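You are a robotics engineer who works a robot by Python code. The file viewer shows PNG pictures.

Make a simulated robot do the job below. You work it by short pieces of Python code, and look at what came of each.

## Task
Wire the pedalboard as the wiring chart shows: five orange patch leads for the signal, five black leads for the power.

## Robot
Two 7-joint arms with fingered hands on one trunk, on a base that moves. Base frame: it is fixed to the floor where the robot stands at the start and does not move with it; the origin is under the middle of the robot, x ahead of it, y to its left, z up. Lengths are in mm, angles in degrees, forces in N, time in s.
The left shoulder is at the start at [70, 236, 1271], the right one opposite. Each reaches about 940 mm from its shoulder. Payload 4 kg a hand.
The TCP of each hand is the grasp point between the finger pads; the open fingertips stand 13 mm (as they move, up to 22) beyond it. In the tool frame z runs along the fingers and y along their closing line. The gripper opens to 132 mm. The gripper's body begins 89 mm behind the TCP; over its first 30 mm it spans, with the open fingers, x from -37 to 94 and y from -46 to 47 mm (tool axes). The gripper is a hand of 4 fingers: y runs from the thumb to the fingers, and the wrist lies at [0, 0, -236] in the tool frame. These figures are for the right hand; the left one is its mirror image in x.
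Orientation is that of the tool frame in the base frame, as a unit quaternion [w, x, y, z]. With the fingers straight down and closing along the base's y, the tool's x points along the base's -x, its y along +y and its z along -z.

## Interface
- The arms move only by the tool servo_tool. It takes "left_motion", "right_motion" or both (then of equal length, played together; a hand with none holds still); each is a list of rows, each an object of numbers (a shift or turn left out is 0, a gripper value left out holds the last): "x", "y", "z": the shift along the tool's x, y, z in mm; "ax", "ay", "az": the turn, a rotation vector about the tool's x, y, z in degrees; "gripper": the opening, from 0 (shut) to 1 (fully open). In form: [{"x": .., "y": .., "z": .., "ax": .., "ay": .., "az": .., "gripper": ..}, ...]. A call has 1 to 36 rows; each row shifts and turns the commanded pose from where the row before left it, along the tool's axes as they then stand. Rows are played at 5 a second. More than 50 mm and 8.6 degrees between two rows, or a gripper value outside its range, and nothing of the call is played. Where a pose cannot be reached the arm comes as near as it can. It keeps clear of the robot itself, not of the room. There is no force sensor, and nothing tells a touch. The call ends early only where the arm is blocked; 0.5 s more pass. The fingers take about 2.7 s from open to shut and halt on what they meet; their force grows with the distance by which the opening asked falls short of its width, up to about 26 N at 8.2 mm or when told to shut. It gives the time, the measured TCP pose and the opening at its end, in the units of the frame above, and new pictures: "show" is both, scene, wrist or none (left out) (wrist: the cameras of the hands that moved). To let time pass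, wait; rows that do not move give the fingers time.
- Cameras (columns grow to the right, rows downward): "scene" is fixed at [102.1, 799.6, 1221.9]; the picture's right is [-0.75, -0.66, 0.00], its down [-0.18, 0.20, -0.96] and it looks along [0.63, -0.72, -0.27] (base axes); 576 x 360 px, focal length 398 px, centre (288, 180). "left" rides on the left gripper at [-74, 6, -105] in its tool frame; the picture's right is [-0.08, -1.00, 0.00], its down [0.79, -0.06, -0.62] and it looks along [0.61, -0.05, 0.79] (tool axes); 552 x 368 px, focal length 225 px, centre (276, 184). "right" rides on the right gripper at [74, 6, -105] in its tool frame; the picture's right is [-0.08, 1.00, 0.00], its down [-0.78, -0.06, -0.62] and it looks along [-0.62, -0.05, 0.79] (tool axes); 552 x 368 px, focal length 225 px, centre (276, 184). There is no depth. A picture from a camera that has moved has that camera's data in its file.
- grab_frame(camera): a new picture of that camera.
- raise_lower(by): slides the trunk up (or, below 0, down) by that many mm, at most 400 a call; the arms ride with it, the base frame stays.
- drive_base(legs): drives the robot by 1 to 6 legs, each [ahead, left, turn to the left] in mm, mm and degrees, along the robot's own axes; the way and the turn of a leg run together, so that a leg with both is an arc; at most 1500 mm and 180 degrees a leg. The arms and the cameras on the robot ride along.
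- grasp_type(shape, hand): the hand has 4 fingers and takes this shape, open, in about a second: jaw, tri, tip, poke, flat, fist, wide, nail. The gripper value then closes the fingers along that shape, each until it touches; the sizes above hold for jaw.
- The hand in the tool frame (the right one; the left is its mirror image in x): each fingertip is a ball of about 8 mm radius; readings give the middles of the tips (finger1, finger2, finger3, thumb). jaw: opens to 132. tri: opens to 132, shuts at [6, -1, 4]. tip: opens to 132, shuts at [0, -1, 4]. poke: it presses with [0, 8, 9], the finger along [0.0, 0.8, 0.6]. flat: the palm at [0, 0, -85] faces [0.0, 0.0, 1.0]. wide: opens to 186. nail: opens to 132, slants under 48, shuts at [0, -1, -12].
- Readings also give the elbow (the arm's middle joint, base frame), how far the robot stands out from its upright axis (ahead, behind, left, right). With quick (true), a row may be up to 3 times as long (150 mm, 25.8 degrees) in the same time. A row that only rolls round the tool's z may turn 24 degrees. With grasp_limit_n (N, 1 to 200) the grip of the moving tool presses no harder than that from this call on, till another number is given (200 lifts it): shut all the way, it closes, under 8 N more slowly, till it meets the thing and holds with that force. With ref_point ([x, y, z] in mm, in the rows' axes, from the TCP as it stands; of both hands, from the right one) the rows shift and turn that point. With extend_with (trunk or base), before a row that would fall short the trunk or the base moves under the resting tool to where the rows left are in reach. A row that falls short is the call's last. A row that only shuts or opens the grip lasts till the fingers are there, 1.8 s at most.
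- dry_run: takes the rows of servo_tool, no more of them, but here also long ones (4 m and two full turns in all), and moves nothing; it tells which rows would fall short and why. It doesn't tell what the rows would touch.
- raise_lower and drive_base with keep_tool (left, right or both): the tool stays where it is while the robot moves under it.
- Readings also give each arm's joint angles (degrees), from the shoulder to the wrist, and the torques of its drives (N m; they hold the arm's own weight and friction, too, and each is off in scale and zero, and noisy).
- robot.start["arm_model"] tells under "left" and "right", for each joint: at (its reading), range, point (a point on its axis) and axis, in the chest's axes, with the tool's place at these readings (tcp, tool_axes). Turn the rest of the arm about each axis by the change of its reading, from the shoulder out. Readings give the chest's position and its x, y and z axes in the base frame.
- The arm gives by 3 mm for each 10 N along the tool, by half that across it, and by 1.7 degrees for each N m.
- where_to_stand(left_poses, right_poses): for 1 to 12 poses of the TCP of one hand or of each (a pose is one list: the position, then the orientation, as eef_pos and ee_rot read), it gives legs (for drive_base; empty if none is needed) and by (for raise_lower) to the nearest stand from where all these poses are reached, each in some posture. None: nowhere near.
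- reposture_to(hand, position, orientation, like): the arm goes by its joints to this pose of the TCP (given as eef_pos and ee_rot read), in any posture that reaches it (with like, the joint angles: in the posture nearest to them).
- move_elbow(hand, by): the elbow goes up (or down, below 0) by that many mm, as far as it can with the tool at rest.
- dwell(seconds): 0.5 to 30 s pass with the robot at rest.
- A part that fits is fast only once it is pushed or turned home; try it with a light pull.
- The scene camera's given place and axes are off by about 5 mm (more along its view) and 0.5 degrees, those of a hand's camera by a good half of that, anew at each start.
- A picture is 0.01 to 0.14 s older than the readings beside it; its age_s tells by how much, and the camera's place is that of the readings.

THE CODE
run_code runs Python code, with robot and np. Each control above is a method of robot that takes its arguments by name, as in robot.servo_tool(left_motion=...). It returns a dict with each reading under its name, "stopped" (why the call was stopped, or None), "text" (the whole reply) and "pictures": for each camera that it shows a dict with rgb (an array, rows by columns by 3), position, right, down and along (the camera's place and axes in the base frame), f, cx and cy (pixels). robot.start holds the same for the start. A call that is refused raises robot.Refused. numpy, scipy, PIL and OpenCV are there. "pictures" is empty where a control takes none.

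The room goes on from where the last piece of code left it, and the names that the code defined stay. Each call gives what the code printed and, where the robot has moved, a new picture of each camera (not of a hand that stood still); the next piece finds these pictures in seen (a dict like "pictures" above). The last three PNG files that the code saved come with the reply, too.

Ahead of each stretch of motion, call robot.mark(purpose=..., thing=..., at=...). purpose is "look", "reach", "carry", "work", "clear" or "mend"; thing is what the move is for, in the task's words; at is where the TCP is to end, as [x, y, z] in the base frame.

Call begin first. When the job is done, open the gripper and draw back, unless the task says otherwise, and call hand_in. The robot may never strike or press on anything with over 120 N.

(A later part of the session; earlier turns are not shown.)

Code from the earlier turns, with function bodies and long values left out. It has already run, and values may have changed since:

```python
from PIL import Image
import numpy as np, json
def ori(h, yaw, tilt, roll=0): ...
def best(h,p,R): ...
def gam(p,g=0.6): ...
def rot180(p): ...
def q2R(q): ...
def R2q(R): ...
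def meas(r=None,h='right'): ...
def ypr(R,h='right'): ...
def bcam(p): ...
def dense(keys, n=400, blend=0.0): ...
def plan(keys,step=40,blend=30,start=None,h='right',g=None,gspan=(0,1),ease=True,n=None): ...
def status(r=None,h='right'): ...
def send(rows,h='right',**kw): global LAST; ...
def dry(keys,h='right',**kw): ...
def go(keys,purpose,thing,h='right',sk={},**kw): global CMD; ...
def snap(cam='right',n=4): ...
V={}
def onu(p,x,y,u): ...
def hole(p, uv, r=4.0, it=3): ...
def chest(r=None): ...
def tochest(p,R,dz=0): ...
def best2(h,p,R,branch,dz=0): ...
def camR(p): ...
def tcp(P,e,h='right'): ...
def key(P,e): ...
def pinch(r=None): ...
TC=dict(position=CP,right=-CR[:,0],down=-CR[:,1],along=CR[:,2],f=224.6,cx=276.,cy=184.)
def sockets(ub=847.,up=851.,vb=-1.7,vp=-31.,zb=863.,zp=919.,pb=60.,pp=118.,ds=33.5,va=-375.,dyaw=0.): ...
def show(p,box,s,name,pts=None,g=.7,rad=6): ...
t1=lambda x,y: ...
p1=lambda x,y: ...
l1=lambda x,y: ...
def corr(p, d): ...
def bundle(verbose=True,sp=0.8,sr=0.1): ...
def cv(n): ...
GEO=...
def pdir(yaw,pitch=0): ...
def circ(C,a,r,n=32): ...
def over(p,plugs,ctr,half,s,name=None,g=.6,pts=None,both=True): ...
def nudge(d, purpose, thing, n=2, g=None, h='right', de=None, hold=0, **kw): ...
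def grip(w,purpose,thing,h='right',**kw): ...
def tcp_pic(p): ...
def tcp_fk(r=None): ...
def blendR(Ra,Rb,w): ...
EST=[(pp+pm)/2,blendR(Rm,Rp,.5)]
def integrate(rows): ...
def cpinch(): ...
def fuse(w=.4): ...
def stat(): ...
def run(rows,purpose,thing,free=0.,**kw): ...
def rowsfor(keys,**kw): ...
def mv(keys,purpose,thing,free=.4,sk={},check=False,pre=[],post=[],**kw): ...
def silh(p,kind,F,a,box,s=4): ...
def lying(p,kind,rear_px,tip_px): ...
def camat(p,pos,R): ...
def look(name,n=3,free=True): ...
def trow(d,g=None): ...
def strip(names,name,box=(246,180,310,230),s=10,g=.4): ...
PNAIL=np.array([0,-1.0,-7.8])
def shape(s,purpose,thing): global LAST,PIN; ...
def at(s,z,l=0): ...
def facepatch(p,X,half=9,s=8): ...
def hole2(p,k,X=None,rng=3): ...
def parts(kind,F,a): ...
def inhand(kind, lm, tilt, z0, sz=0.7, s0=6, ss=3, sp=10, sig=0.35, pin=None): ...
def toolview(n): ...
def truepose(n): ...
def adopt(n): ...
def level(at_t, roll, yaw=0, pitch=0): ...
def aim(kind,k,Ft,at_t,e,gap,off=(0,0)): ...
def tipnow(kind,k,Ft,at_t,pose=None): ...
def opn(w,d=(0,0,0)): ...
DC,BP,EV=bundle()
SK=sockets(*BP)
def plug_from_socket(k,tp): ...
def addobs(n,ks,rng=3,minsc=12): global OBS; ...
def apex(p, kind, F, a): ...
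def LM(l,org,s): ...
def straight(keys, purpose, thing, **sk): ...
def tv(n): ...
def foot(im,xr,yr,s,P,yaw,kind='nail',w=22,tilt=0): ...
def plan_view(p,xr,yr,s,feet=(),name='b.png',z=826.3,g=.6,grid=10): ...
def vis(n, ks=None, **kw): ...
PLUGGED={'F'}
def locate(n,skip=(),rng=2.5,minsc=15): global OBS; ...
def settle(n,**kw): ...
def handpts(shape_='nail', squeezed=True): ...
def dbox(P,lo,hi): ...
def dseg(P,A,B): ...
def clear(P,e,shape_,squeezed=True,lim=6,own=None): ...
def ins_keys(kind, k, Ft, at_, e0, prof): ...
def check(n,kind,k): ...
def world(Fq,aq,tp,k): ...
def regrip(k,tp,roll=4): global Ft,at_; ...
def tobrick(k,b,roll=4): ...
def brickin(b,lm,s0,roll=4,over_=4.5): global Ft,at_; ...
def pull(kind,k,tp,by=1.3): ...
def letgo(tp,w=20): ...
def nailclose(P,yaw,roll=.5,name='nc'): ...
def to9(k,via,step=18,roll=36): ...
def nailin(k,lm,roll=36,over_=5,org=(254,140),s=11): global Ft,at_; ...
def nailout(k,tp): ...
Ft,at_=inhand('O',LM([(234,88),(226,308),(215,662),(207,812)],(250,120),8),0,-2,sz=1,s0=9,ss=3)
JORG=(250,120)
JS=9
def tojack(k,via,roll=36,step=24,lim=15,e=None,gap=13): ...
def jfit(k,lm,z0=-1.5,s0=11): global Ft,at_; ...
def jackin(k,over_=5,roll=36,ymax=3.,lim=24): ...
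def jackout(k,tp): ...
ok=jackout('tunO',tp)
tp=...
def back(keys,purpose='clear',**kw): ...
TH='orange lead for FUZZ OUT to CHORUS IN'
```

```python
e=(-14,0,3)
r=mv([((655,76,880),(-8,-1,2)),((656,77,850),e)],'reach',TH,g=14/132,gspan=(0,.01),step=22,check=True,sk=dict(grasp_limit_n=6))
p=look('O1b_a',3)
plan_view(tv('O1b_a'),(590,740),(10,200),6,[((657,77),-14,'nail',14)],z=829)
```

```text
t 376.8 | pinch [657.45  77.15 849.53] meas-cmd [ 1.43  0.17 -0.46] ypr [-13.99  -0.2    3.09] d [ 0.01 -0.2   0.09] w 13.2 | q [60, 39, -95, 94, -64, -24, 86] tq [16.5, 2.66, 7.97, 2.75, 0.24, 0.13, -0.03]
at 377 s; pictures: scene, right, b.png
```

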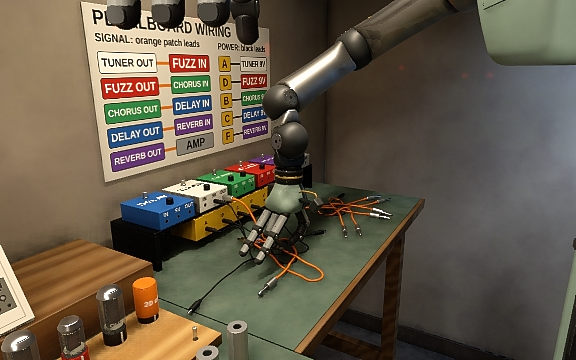

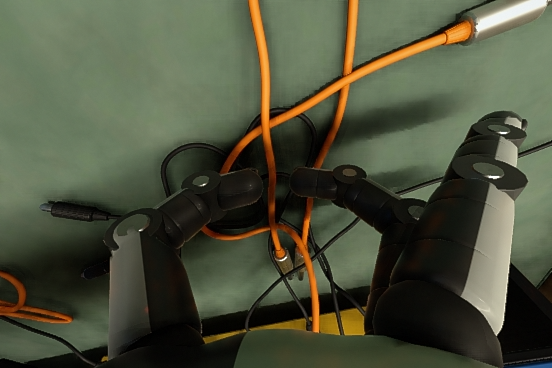

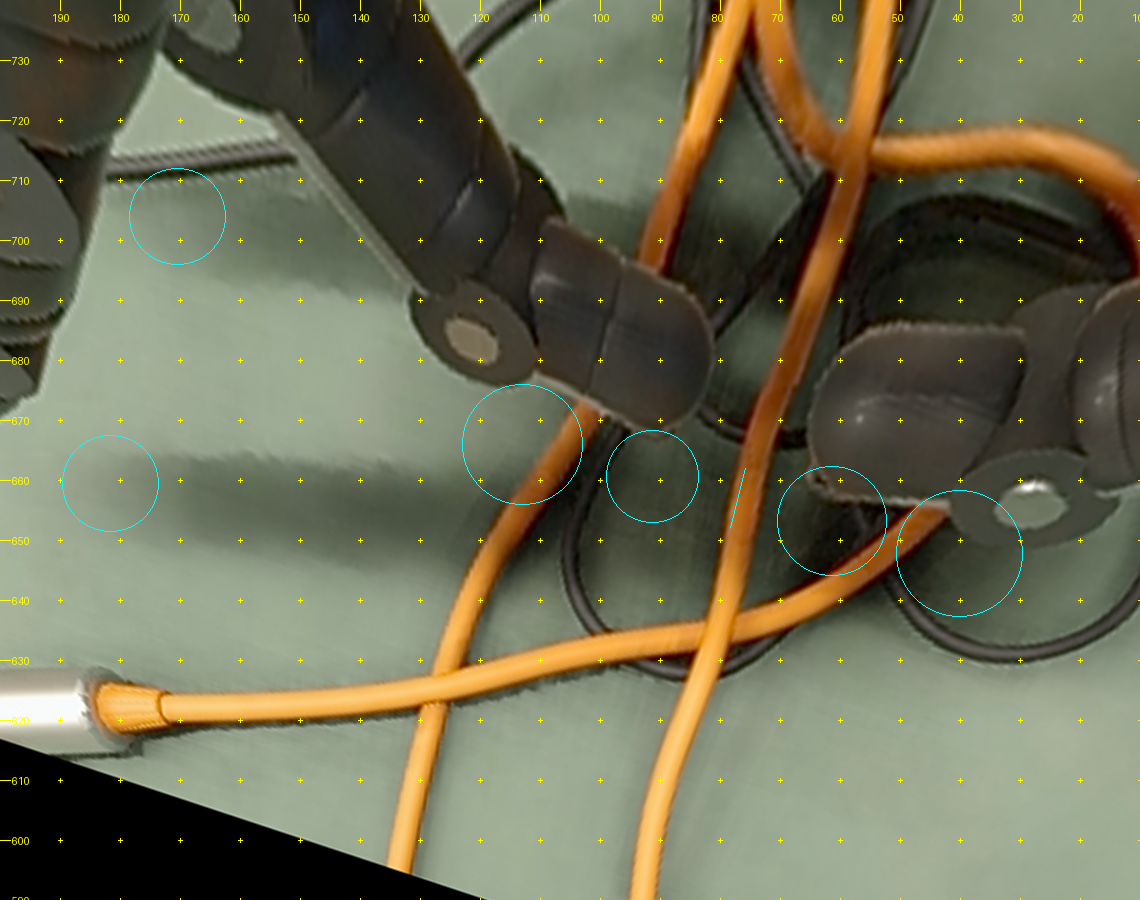

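```python
r=straight([((656.5,76.3,840),e),((656.5,76.3,831),e)],'reach',TH,grasp_limit_n=7)
r=run([dict(gripper=0.),dict(x=0.)],'reach',TH,grasp_limit_n=7)
r=run([trow([0,0,6]),trow([-4,0,8]),trow([-10,1,6])],'carry',TH,free=.4)
print(r['right_fingertips'])
p=look('O1b_b',3)
show(p,(200,90,360,290),4.5,'a.png',g=.55)
```

```text
t 377.6 | pinch [657.23  77.55 832.14] meas-cmd [0.69 1.22 1.14] ypr [-13.76  -0.18   2.75] d [ 0.24 -0.18 -0.25] w 13.3 | q [59, 37, -96, 91, -62, -24, 83] tq [16.25, 3.44, 7.5, 3.21, 0.18, 0.0, 0.05]
t 379.1 | pinch [657.51  77.39 832.44] meas-cmd [0.97 1.07 1.44] ypr [-13.76  -0.18   2.75] d [ 0.24 -0.18 -0.25] w 0.2 | q [59, 37, -96, 91, -62, -24, 83] tq [16.45, 2.59, 7.8, 2.78, 0.07, 0.1, 0.02]
t 380.3 | pinch [641.93  78.08 853.04] meas-cmd [-0.59  0.75  2.04] ypr [-13.75  -0.07   2.75] d [ 0.25 -0.07 -0.25] w 0.2 | q [60, 39, -95, 97, -65, -26, 87] tq [15.56, 2.38, 7.7, 2.57, 0.05, 0.16, 0.07]
[[22.6, 80.3, 2.8], [0.3, 5.7, -9.8], [-22.6, 84.2, 2.5], [-0.5, -8.1, -11.1]]
at 381 s; pictures: scene, right, a.png
```

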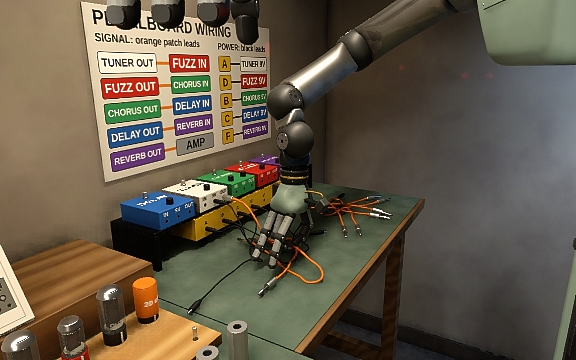

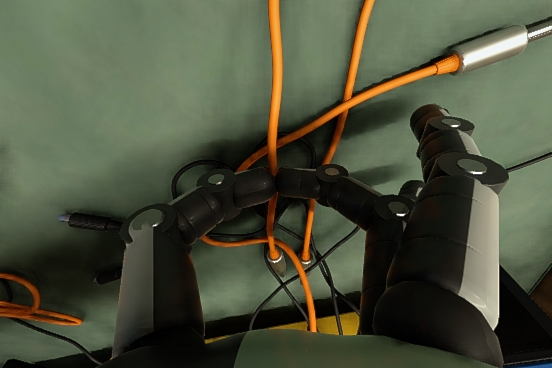

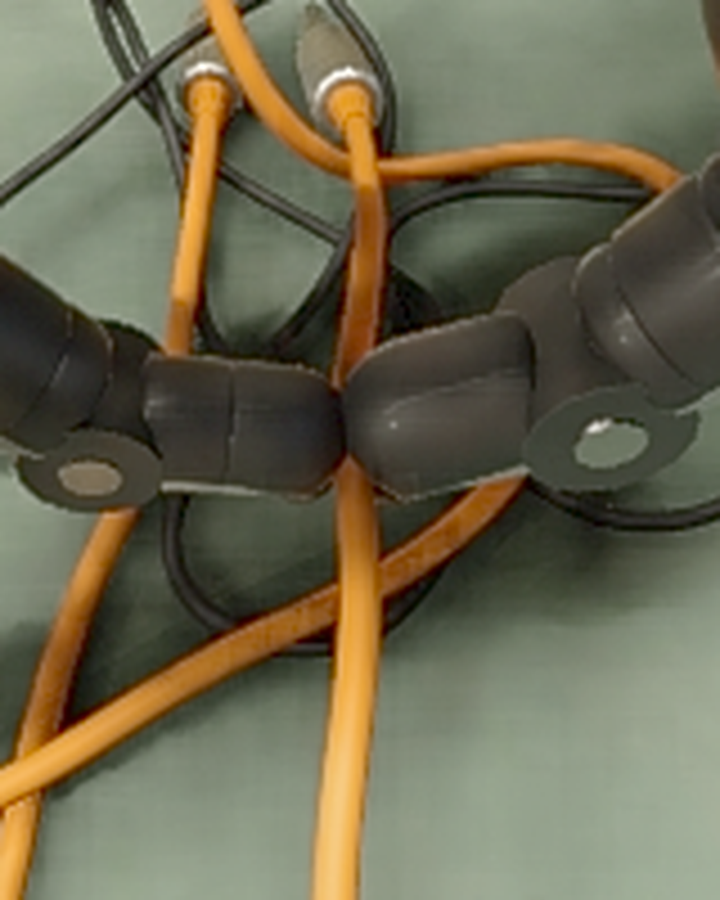

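```python
r=mv([((605,68,882),(-6,0,3)),((555,45,880),(10,0,3))],'carry',TH,step=16,check=True)
p=look('O1b_c',3)
show(p,(170,130,390,350),4,'a.png',g=.55)
```

```text
t 383.2 | pinch [555.15  44.7  880.14] meas-cmd [ 0.13 -0.32  0.14] ypr [10.2  -0.15  2.94] d [ 0.2  -0.15 -0.06] w 0.2 | q [59, 45, -98, 116, -68, -32, 76] tq [13.57, 3.83, 6.47, 3.71, -0.03, 0.21, -0.02]
at 384 s; pictures: scene, right, a.png
```

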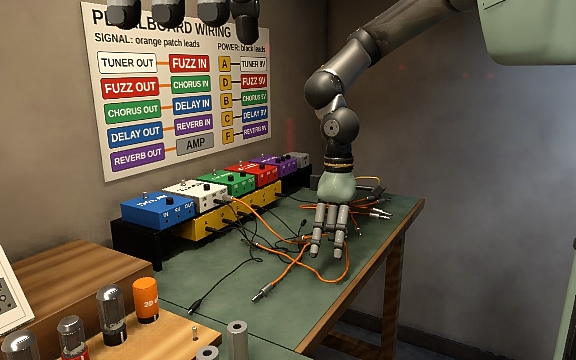

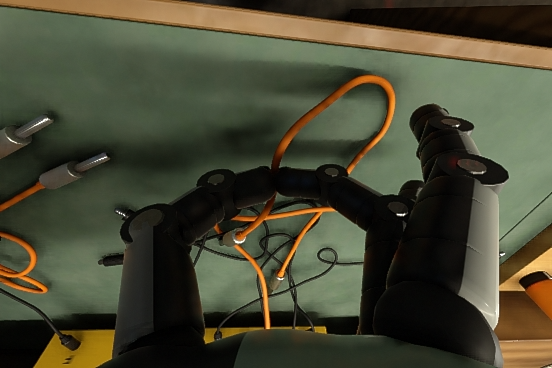

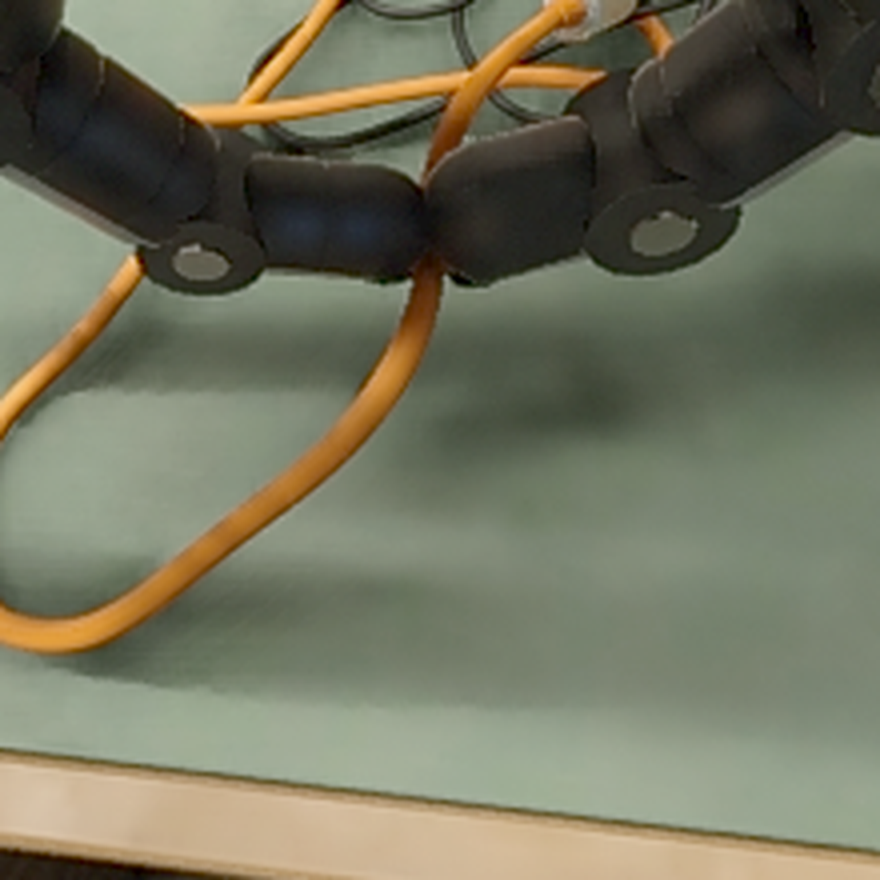

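```python
show(V['O1b_c'],(190,20,400,200),6,'a.png',g=.55)
s=robot.grab_frame(camera='scene');s=s['pictures']['scene'] if 'pictures' in s else s
Image.fromarray(gam(s,.6)['rgb']).crop((220,195,380,310)).resize((1280,920),Image.LANCZOS).save('b.png')
```

```text
at 384 s; pictures: a.png, b.png
```

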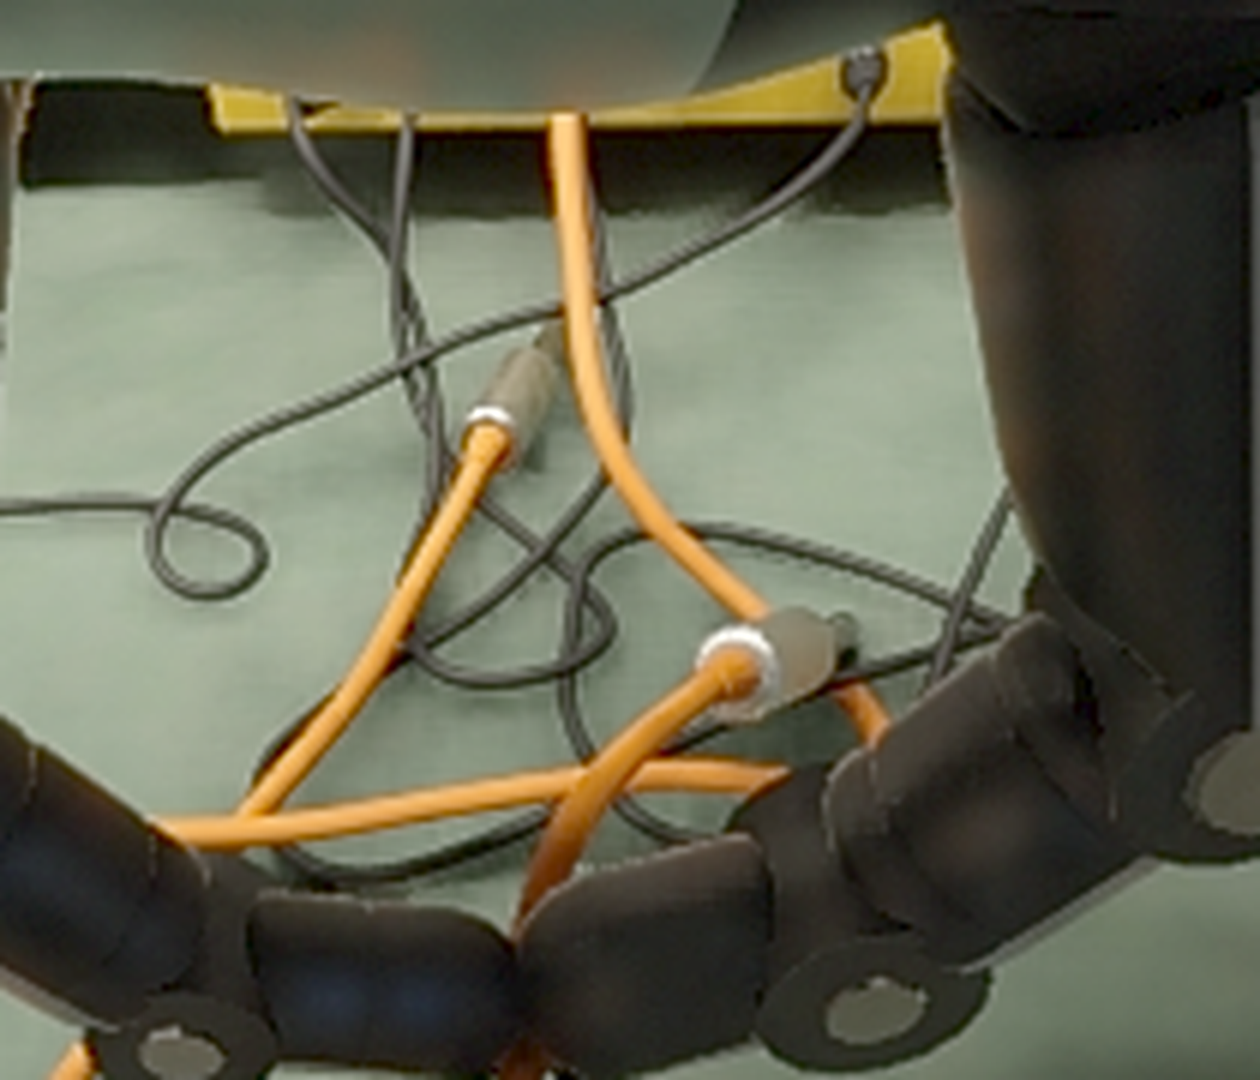

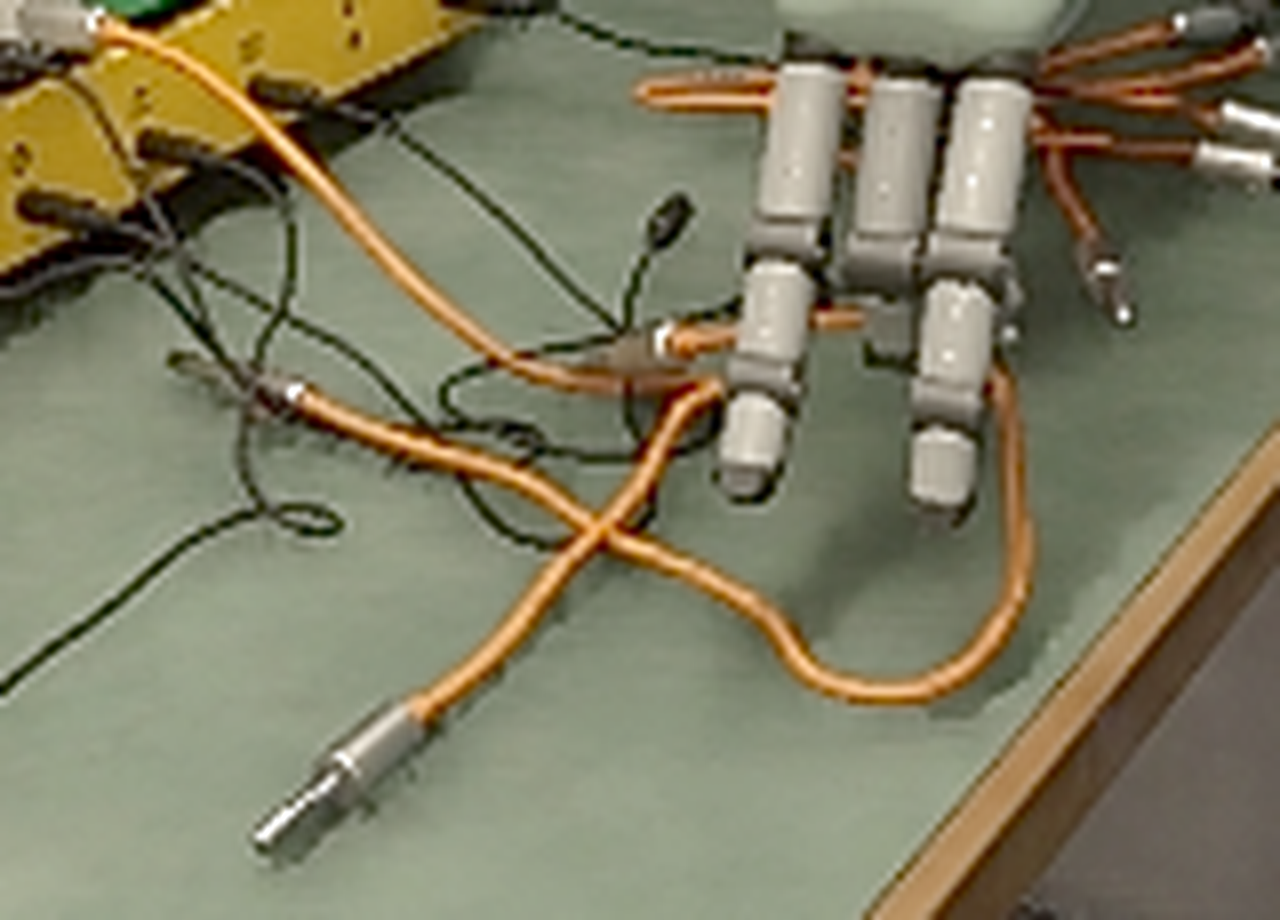

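```python
r=mv([((510,5,872),(8,0,4)),((492,-14,848),(5,0,5)),((490,-16,836),(5,0,6))],'carry',TH,step=16,check=True)
r=run([trow([0,0,0],24),dict(x=0.)],'clear',TH,grasp_limit_n=200)
r=mv([((497,-15,862),(4,0,4)),((560,-12,880),(0,0,3))],'reach',TH,step=26,check=True,sk=dict(grasp_limit_n=5))
p=look('O1b_d',3)
plan_view(tv('O1b_d'),(480,700),(-110,170),4.6,[],z=828,grid=20)
```

```text
t 385.7 | pinch [489.28 -15.08 834.65] meas-cmd [-0.69  0.92 -1.35] ypr [5.13 0.27 5.98] d [ 0.13  0.27 -0.02] w 0.2 | q [48, 56, -103, 121, -48, -42, 64] tq [9.26, 6.49, 4.89, 5.27, 0.16, 0.22, -0.03]
t 387.3 | pinch [489.12 -14.85 835.05] meas-cmd [-0.57  0.79 -0.41] ypr [5.13 0.27 5.98] d [ 0.08  0.16 -0.01] w 24.9 | q [48, 56, -103, 121, -48, -42, 64] tq [9.4, 5.66, 4.85, 4.89, 0.21, 0.13, 0.05]
t 389.0 | pinch [560.99 -11.93 880.24] meas-cmd [1.   0.06 0.24] ypr [0.02 0.05 2.87] d [ 0.02  0.05 -0.13] w 24.3 | q [58, 55, -98, 120, -63, -32, 78] tq [12.59, 5.75, 6.29, 4.24, -0.04, 0.0, 0.06]
at 389 s; pictures: scene, right, b.png
```

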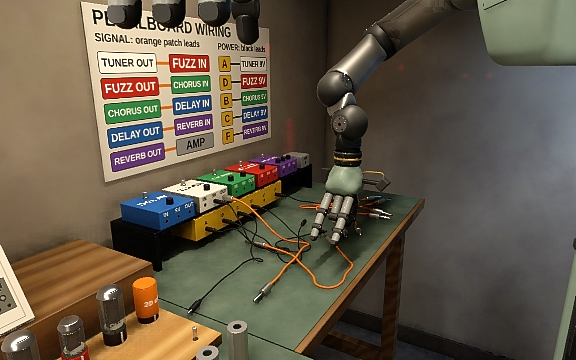

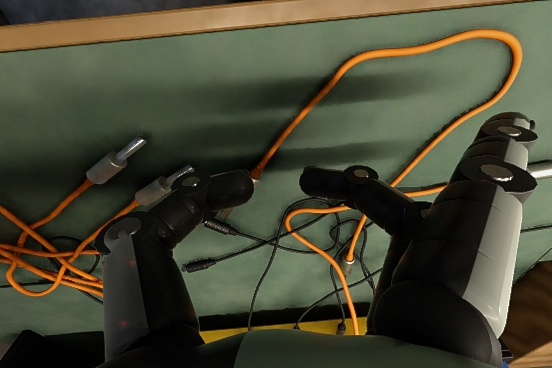

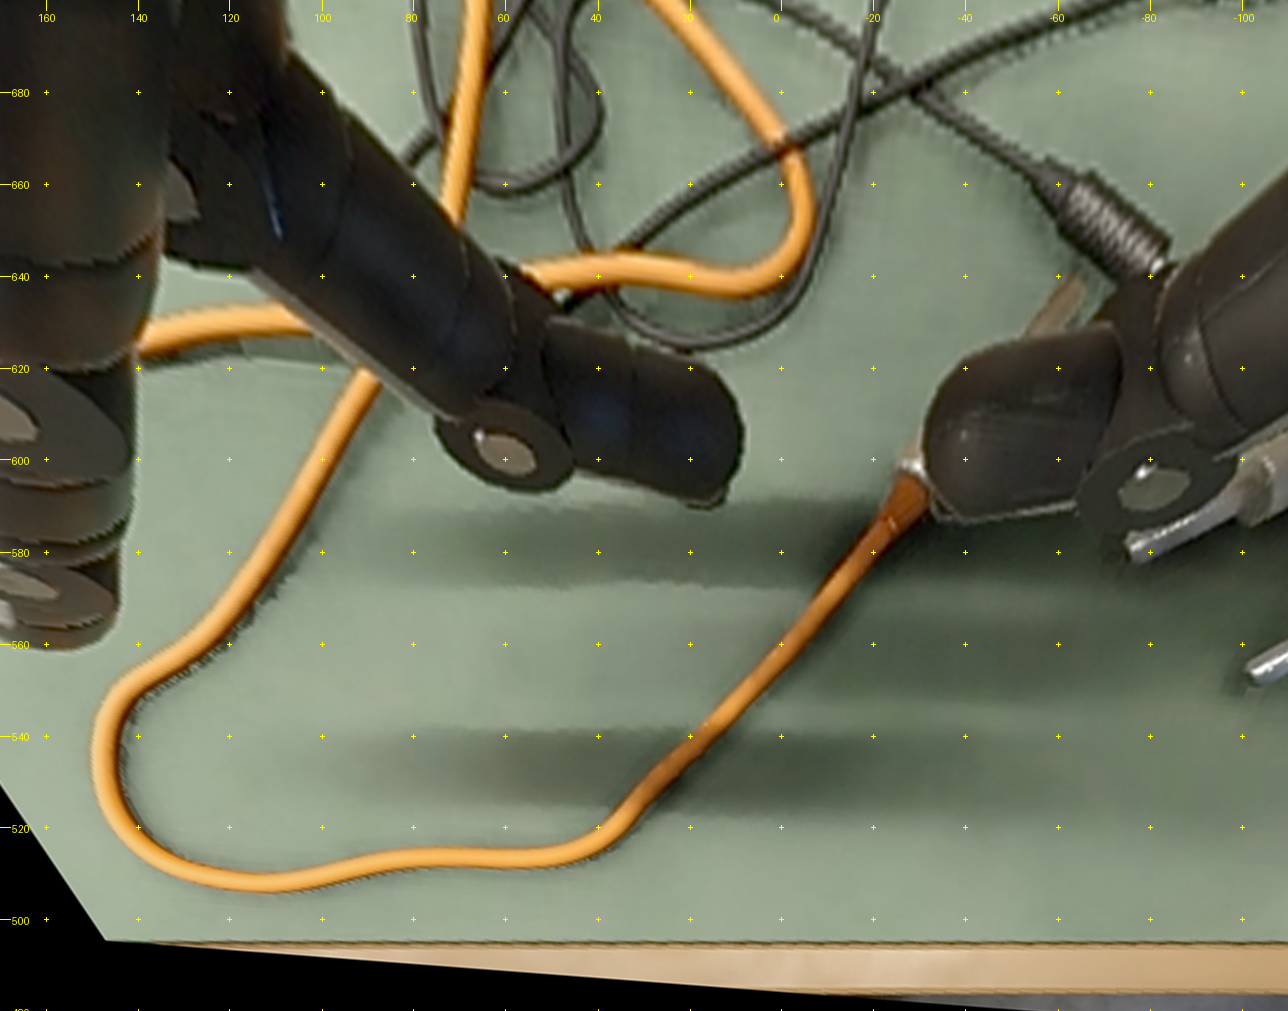

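```python
e=(-38,0,4.5)
r=mv([((590,-28,868),(-28,0,4)),((599,-33,848),e)],'reach',TH,g=21/132,gspan=(0,.01),step=20,check=True,sk=dict(grasp_limit_n=5))
p=look('O1b_e',3)
plan_view(tv('O1b_e'),(550,690),(-100,80),6,[((599.5,-33.3),-38,'nail',21)],z=828)
```

```text
t 391.9 | pinch [600.2  -33.96 849.1 ] meas-cmd [ 1.21 -0.98  1.1 ] ypr [-37.95   0.24   4.42] d [ 0.05  0.24 -0.08] w 20.5 | q [53, 58, -96, 112, -56, -33, 103] tq [11.53, 6.17, 6.62, 3.59, 0.24, -0.06, 0.11]
at 392 s; pictures: scene, right, b.png
```

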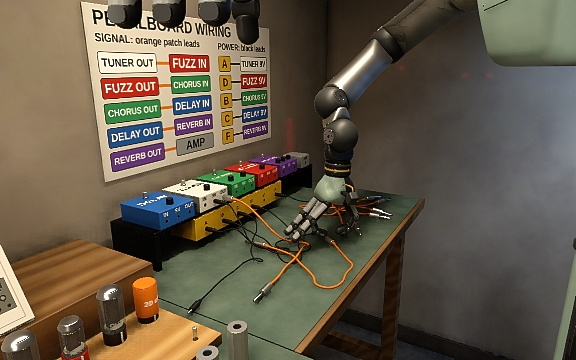

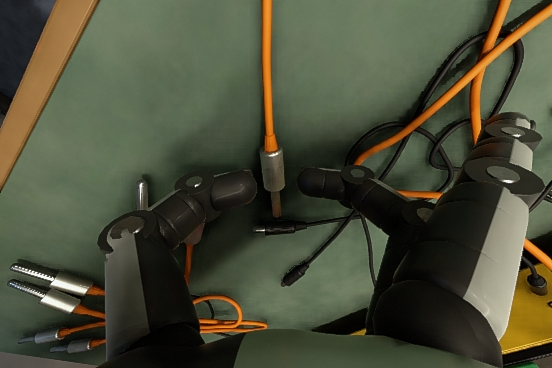

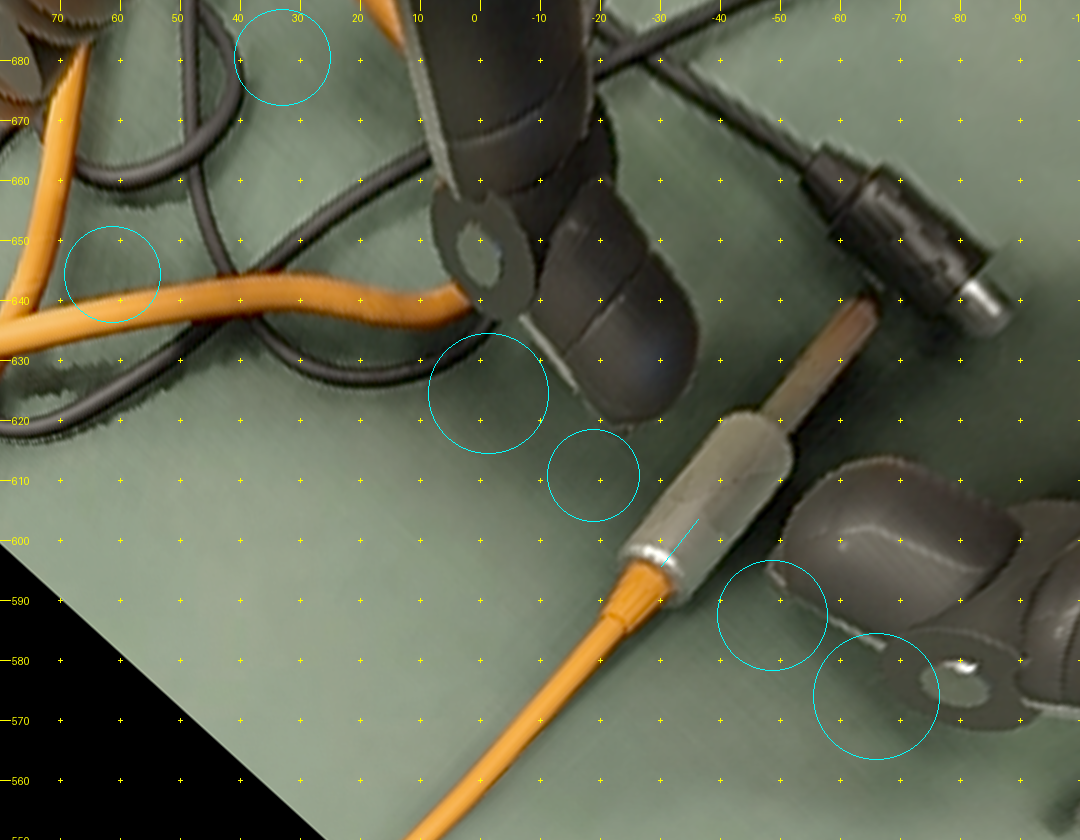

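```python
def jackpick(P,yaw,roll=2,z=825.3):
    e=(yaw,0,roll)
    r=straight([((P[0],P[1],836),e),((P[0],P[1],828.5),e),((P[0],P[1],z),e)],'reach',TH,grasp_limit_n=5)
    r=run([dict(gripper=0.),dict(x=0.)],'reach',TH,grasp_limit_n=5)
    r=run([trow([0,0,6]),trow([0,0,8]),trow([0,0,8]),trow([0,0,8])],'carry',TH,free=.4)
    print(r['right_fingertips']);return r['right_gripper_width']>7
ok=jackpick((599.8,-33.6),-38,4.5)
p=look('O1b_f',3);show(p,(250,120,310,232),JS,'a.png',g=.6)
```

```text
t 392.9 | pinch [598.86 -34.09 824.1 ] meas-cmd [-0.94 -0.53 -1.2 ] ypr [-37.95   0.15   4.28] d [ 0.05  0.15 -0.22] w 20.9 | q [51, 56, -96, 109, -52, -33, 100] tq [11.05, 6.02, 6.05, 3.1, 0.31, -0.01, 0.02]
t 394.4 | pinch [598.99 -33.94 824.2 ] meas-cmd [-0.8  -0.35 -1.1 ] ypr [-37.96   0.1    4.5 ] d [0.04 0.1  0.  ] w 9.9 | q [51, 56, -96, 109, -52, -33, 100] tq [11.18, 7.37, 5.55, 3.52, 0.06, 0.03, -0.04]
t 395.7 | pinch [598.66 -34.5  855.69] meas-cmd [-1.11 -0.9   0.4 ] ypr [-37.95   0.18   4.64] d [0.05 0.18 0.14] w 8.2 | q [53, 59, -95, 114, -57, -33, 104] tq [11.73, 6.17, 6.02, 3.52, 0.11, 0.15, 0.07]
[[23.7, 82.8, 2.4], [-0.4, 9.4, -10.3], [-23.2, 81.9, 0.9], [0.1, -14.9, -13.2]]
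at 396 s; pictures: scene, right, a.png
```

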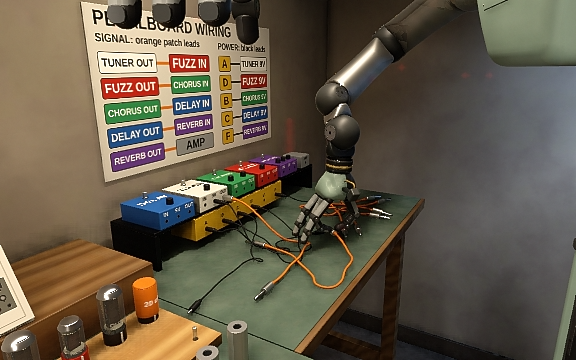

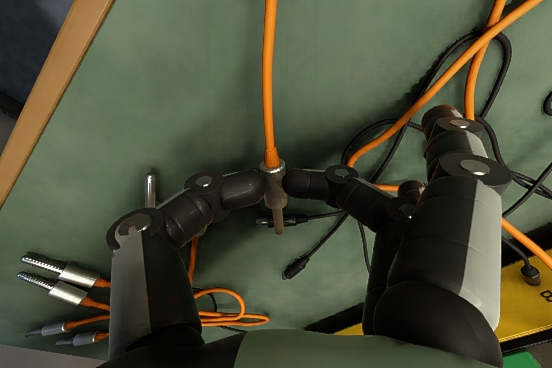

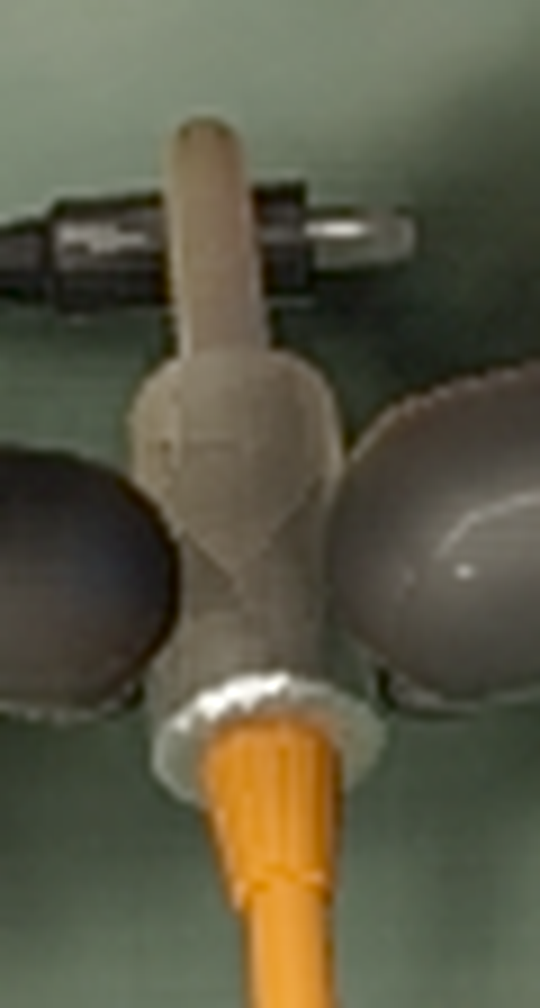

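```python
Ft,at_=inhand('O',LM([(203,117),(237,348),(273,715),(285,875)],JORG,JS),0,0,sz=1.5,s0=9,ss=2)
tojack('choI',[((640,-22,900),(-20,0,15)),((720,-2,930),(-4,0,32))],lim=12)
```

```text
s,side,drop,pitch,yaw [ 9.6  -0.44  2.07 -0.72  0.23] sd [0.81 0.13 1.06 0.69 0.25] res [ 0.3  0.3 -0.4 -0.9 -0.1  0.9  0.2 -0.4]
t 399.2 | pinch [788.09  -3.11 922.73] meas-cmd [-0.17 -1.22 -0.92] ypr [ 0.69 -0.07 35.96] d [-0.31 -0.07 -0.04] w 6.3 | q [60, 61, -89, 83, -39, 17, 41] tq [15.89, 7.92, 9.06, 1.57, 0.79, 0.53, 0.12]
[[23.0, 78.9, 2.7], [-0.4, 9.4, -10.3], [-23.1, 77.5, 3.2], [-0.2, -15.2, -11.8]]
sockets ['E', 'dlyO', 'tunI', 'choI', 'cho9'] worst px 0.12 | true-cmd [-0.19  1.01 -0.28]
at 399 s; pictures: scene, right, a.png
```

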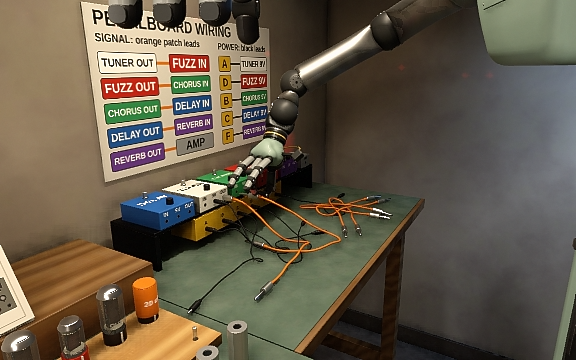

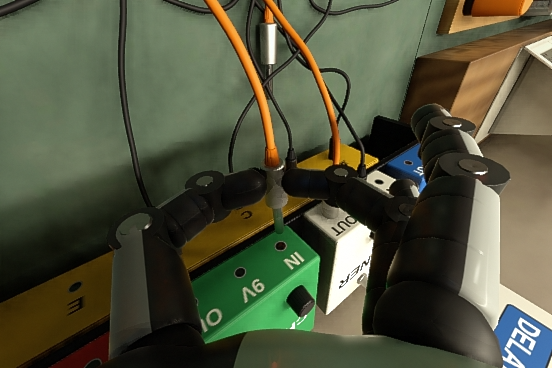

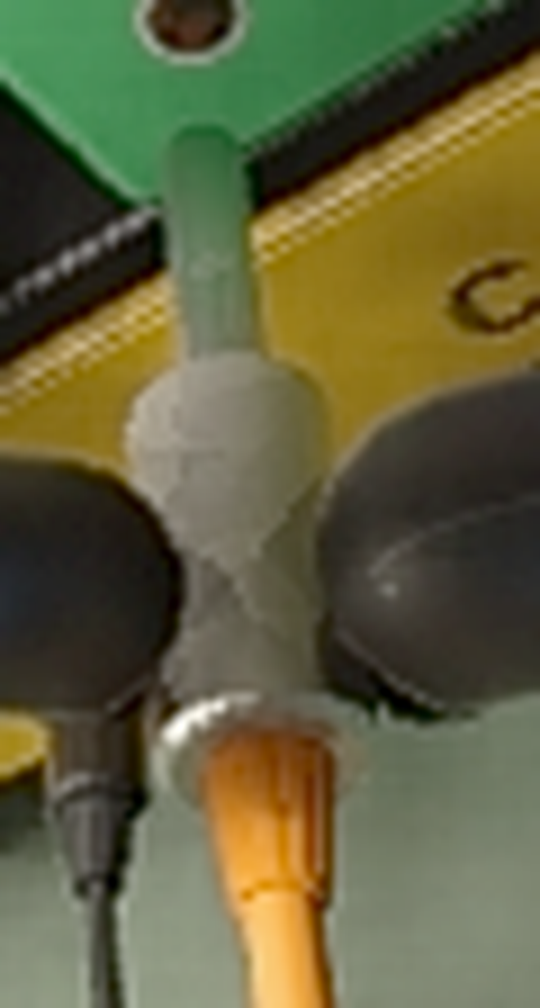

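```python
jfit('choI',[(205,126),(228,352),(268,730),(283,885)],z0=2,s0=9.5)
from scipy.optimize import least_squares
# joint fit of jack dimensions over the three nail views
data=[(LM([(243,89),(243,345),(240,750),(240,918)],JORG,JS),-1.5),(LM([(203,117),(237,348),(273,715),(285,875)],JORG,JS),1.5),(LM([(205,126),(228,352),(268,730),(283,885)],JORG,JS),1.5),(LM([(234,88),(226,308),(215,662),(207,812)],(250,120),8),-1.5)]
tc=corr(TC,DC);Rt=ori('right',0,0).T;G0=dict(GEO['O'])
def f(x):
    GEO['O'].update(L=x[0],Lt=x[1],Lboot=x[2]);out=[(x[0]-28)/.5,(x[1]-29)/.7,(x[2]-9)/.5]
    for i,(lm,z0) in enumerate(data):
        q=x[3+5*i:8+5*i];a=pdir(q[4],q[3]);up=pdir(q[4],q[3]+90);F=PNAIL+Rt@(a*(x[0]-q[0])+np.array([0,q[1],0])-up*q[2])
        out+=list(((apex(tc,'O',F,Rt@a)-np.array(lm))/.35).ravel())+[(q[2]-z0)/1.2,q[3]/3]
    return np.array(out)
s=least_squares(f,[28,29,9]+[10,0,0,0,0]*4);print(s.x[:3],s.x[3:].reshape(4,5),s.cost);GEO['O'].update(G0)
```

```text
s,side,drop,pitch,yaw [10.23 -0.16  2.2  -0.76  0.12] sd [0.55 0.11 0.72 0.53 0.24] res [-0.2  0.1  0.2 -0.4 -0.   0.4 -0.1 -0.2]
box (257, 114, 301, 230) s 8
(np.float64(-0.15105425312582577), np.float64(0.6675489987674227), 36) tip now [-13.9    0.56  -0.61]
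clear: {'wingF/knob83': 5.1}
[27.24 29.73  9.45] [[13.03  0.57 -1.45  2.07 -4.72]
 [ 9.31 -0.44  2.03 -0.78  0.22]
 [10.42 -0.11  1.54 -1.18  0.09]
 [13.17  0.22 -1.56  0.79 -6.32]] 6.149708334297072
at 399 s; pictures: a.png
```

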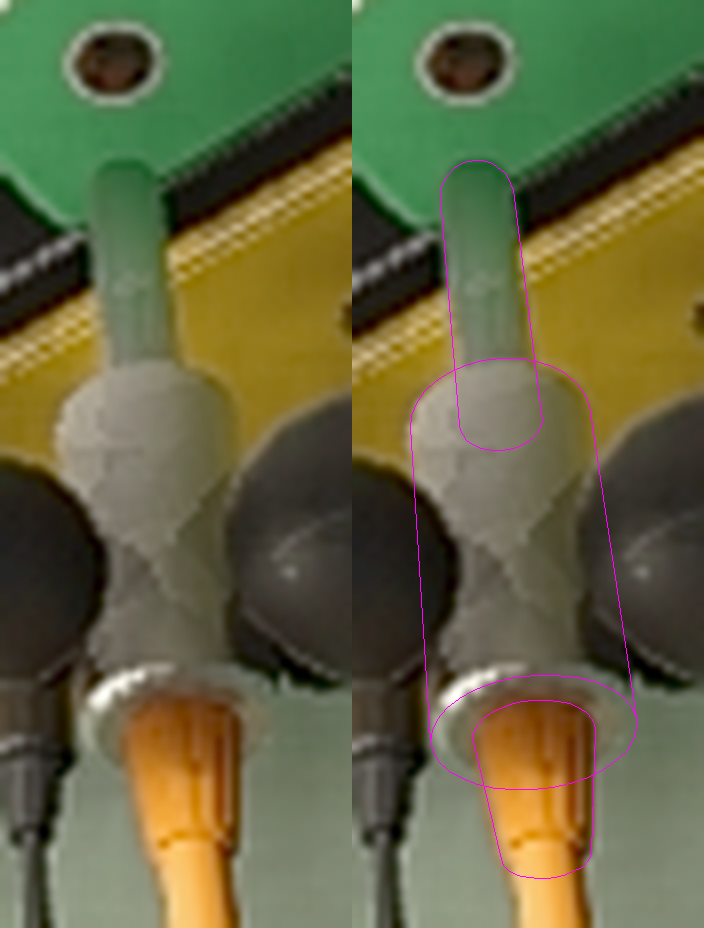

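```python
GEO['O'].update(L=27.2,Lt=29.8,Lboot=9.4)
Ft,at_=inhand('O',LM([(205,126),(228,352),(268,730),(283,885)],JORG,JS),0,1.8,sz=.8,s0=10,ss=3)
tp=jackin('choI',over_=5.5,lim=22)
```

```text
s,side,drop,pitch,yaw [10.33 -0.12  1.67 -1.1   0.1 ] sd [0.56 0.11 0.72 0.53 0.24] res [-0.2 -0.1  0.3  0.2 -0.1 -0.1 -0.   0. ]
t 402.1 | pinch [836.95  -2.17 923.02] meas-cmd [-0.31 -1.48  0.24] ypr [-0.05  1.04 36.06] d [0.07 0.01 0.06] w 0.0 | q [62, 56, -89, 72, -42, 21, 38] tq [16.84, 7.35, 8.6, 1.29, 1.05, 0.47, 0.09]
sockets ['E', 'dlyI', 'dly9', 'tunI', 'fuzI'] worst px 0.24 | true-cmd [ 0.87  0.13 -0.43]
tip-socket [36.18  0.25 -0.42]
at 402 s; pictures: scene, right, a.png
```

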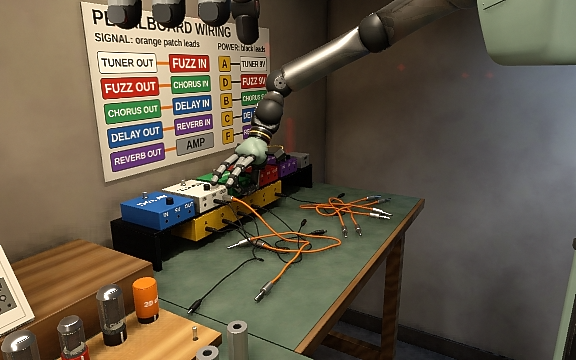

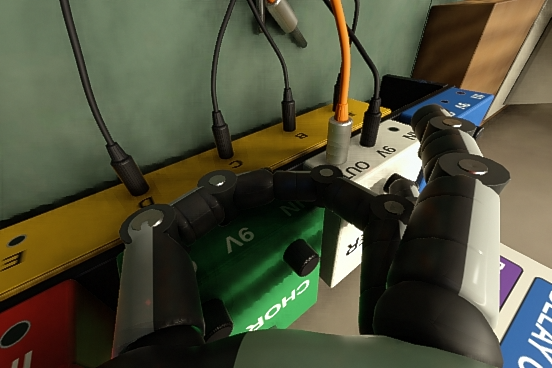

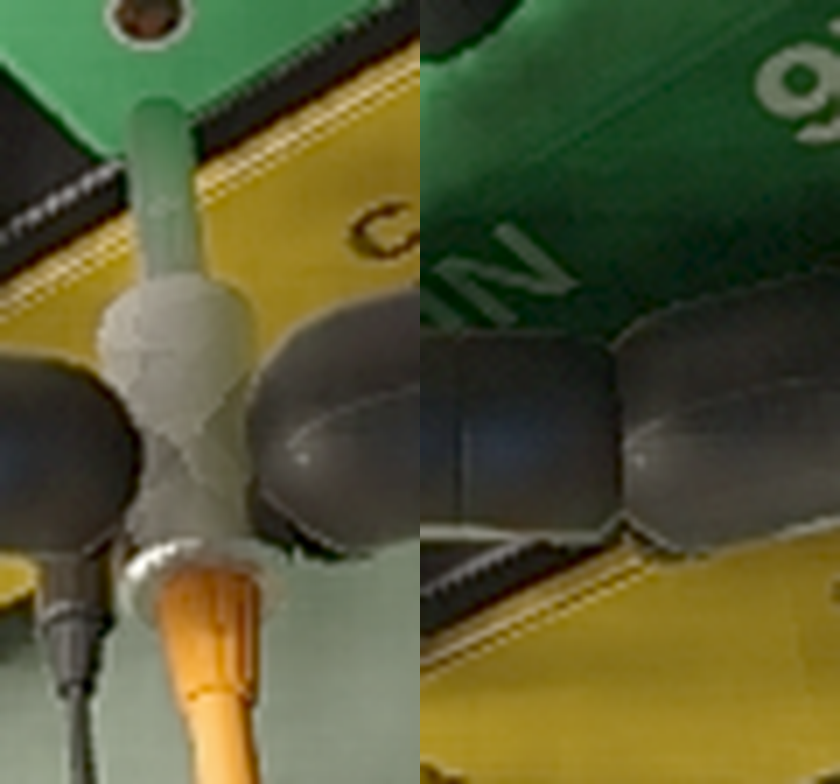

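```python
r=mv([((805,-4,940),(0,0,34)),((745,15,955),(0,0,20)),((650,55,925),(0,-3,0))],'mend',TH,step=36,check=True,g=.5,gspan=(.1,.15),sk=dict(grasp_limit_n=200))
p=look('heap3',4);settle('heap3')
plan_view(tv('heap3'),(560,850),(-150,250),3.2,[],grid=20,z=824.5,g=.55)
```

```text
t 404.4 | pinch [648.78  56.12 925.29] meas-cmd [-1.18  1.13  0.29] ypr [ 0.14 -2.65  0.03] d [0.14 0.35 0.03] w 66.0 | q [73, 42, -99, 104, -73, -15, 82] tq [17.27, 2.87, 7.86, 1.72, -0.18, 0.07, 0.04]
sockets ['tunI', 'choI', 'cho9'] worst px 0.07 | true-cmd [-0.18  0.83  0.26]
at 404 s; pictures: scene, right, b.png
```

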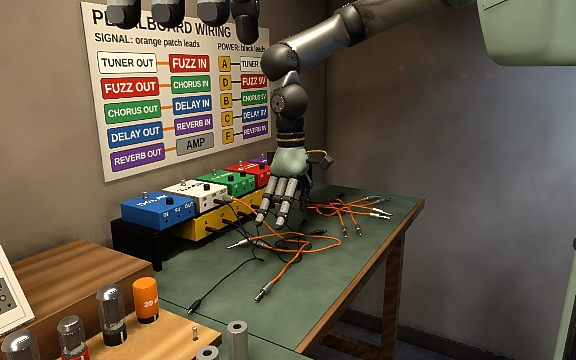

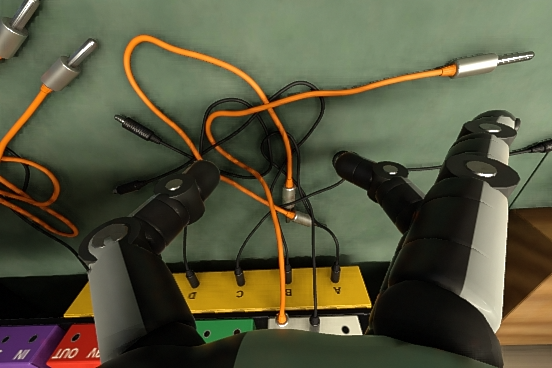

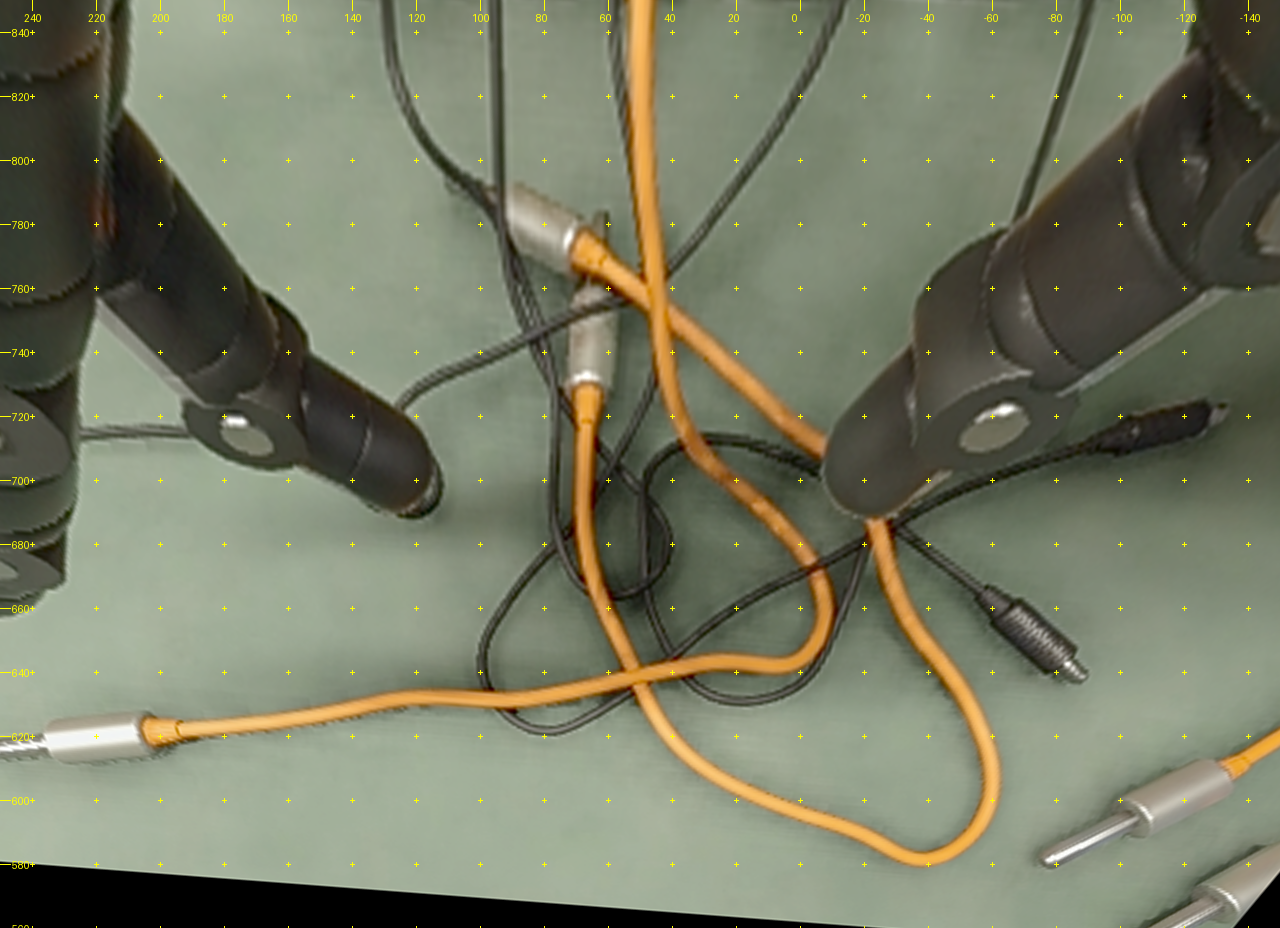

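```python
e=(28,0,4)
r=mv([((690,10,895),(20,-1,3)),((709,-1,860),e)],'mend',TH,g=12/132,gspan=(0,.01),n=7,check=True,sk=dict(grasp_limit_n=7))
p=look('O1b_g',3)
plan_view(tv('O1b_g'),(660,790),(-70,90),6,[((712,2),28,'nail',12)],z=824.5)
plan_view(tv('heap3'),(660,790),(-70,90),6,[((712,2),28,'nail',12)],z=824.5,name='a.png')
print(tv('O1b_g')['position'],tv('heap3')['position'])
```

```text
t 406.3 | pinch [710.92  -3.37 858.01] meas-cmd [ 1.88 -2.4  -1.99] ypr [28.29 -0.32  3.89] d [ 0.29 -0.32 -0.11] w 14.5 | q [69, 47, -104, 90, -58, -11, 34] tq [16.04, 3.77, 7.78, 1.74, 0.15, 0.03, 0.11]
[645.7  -36.74 956.89] [645.7  -36.74 956.89]
at 406 s; pictures: scene, right, b.png, a.png
```

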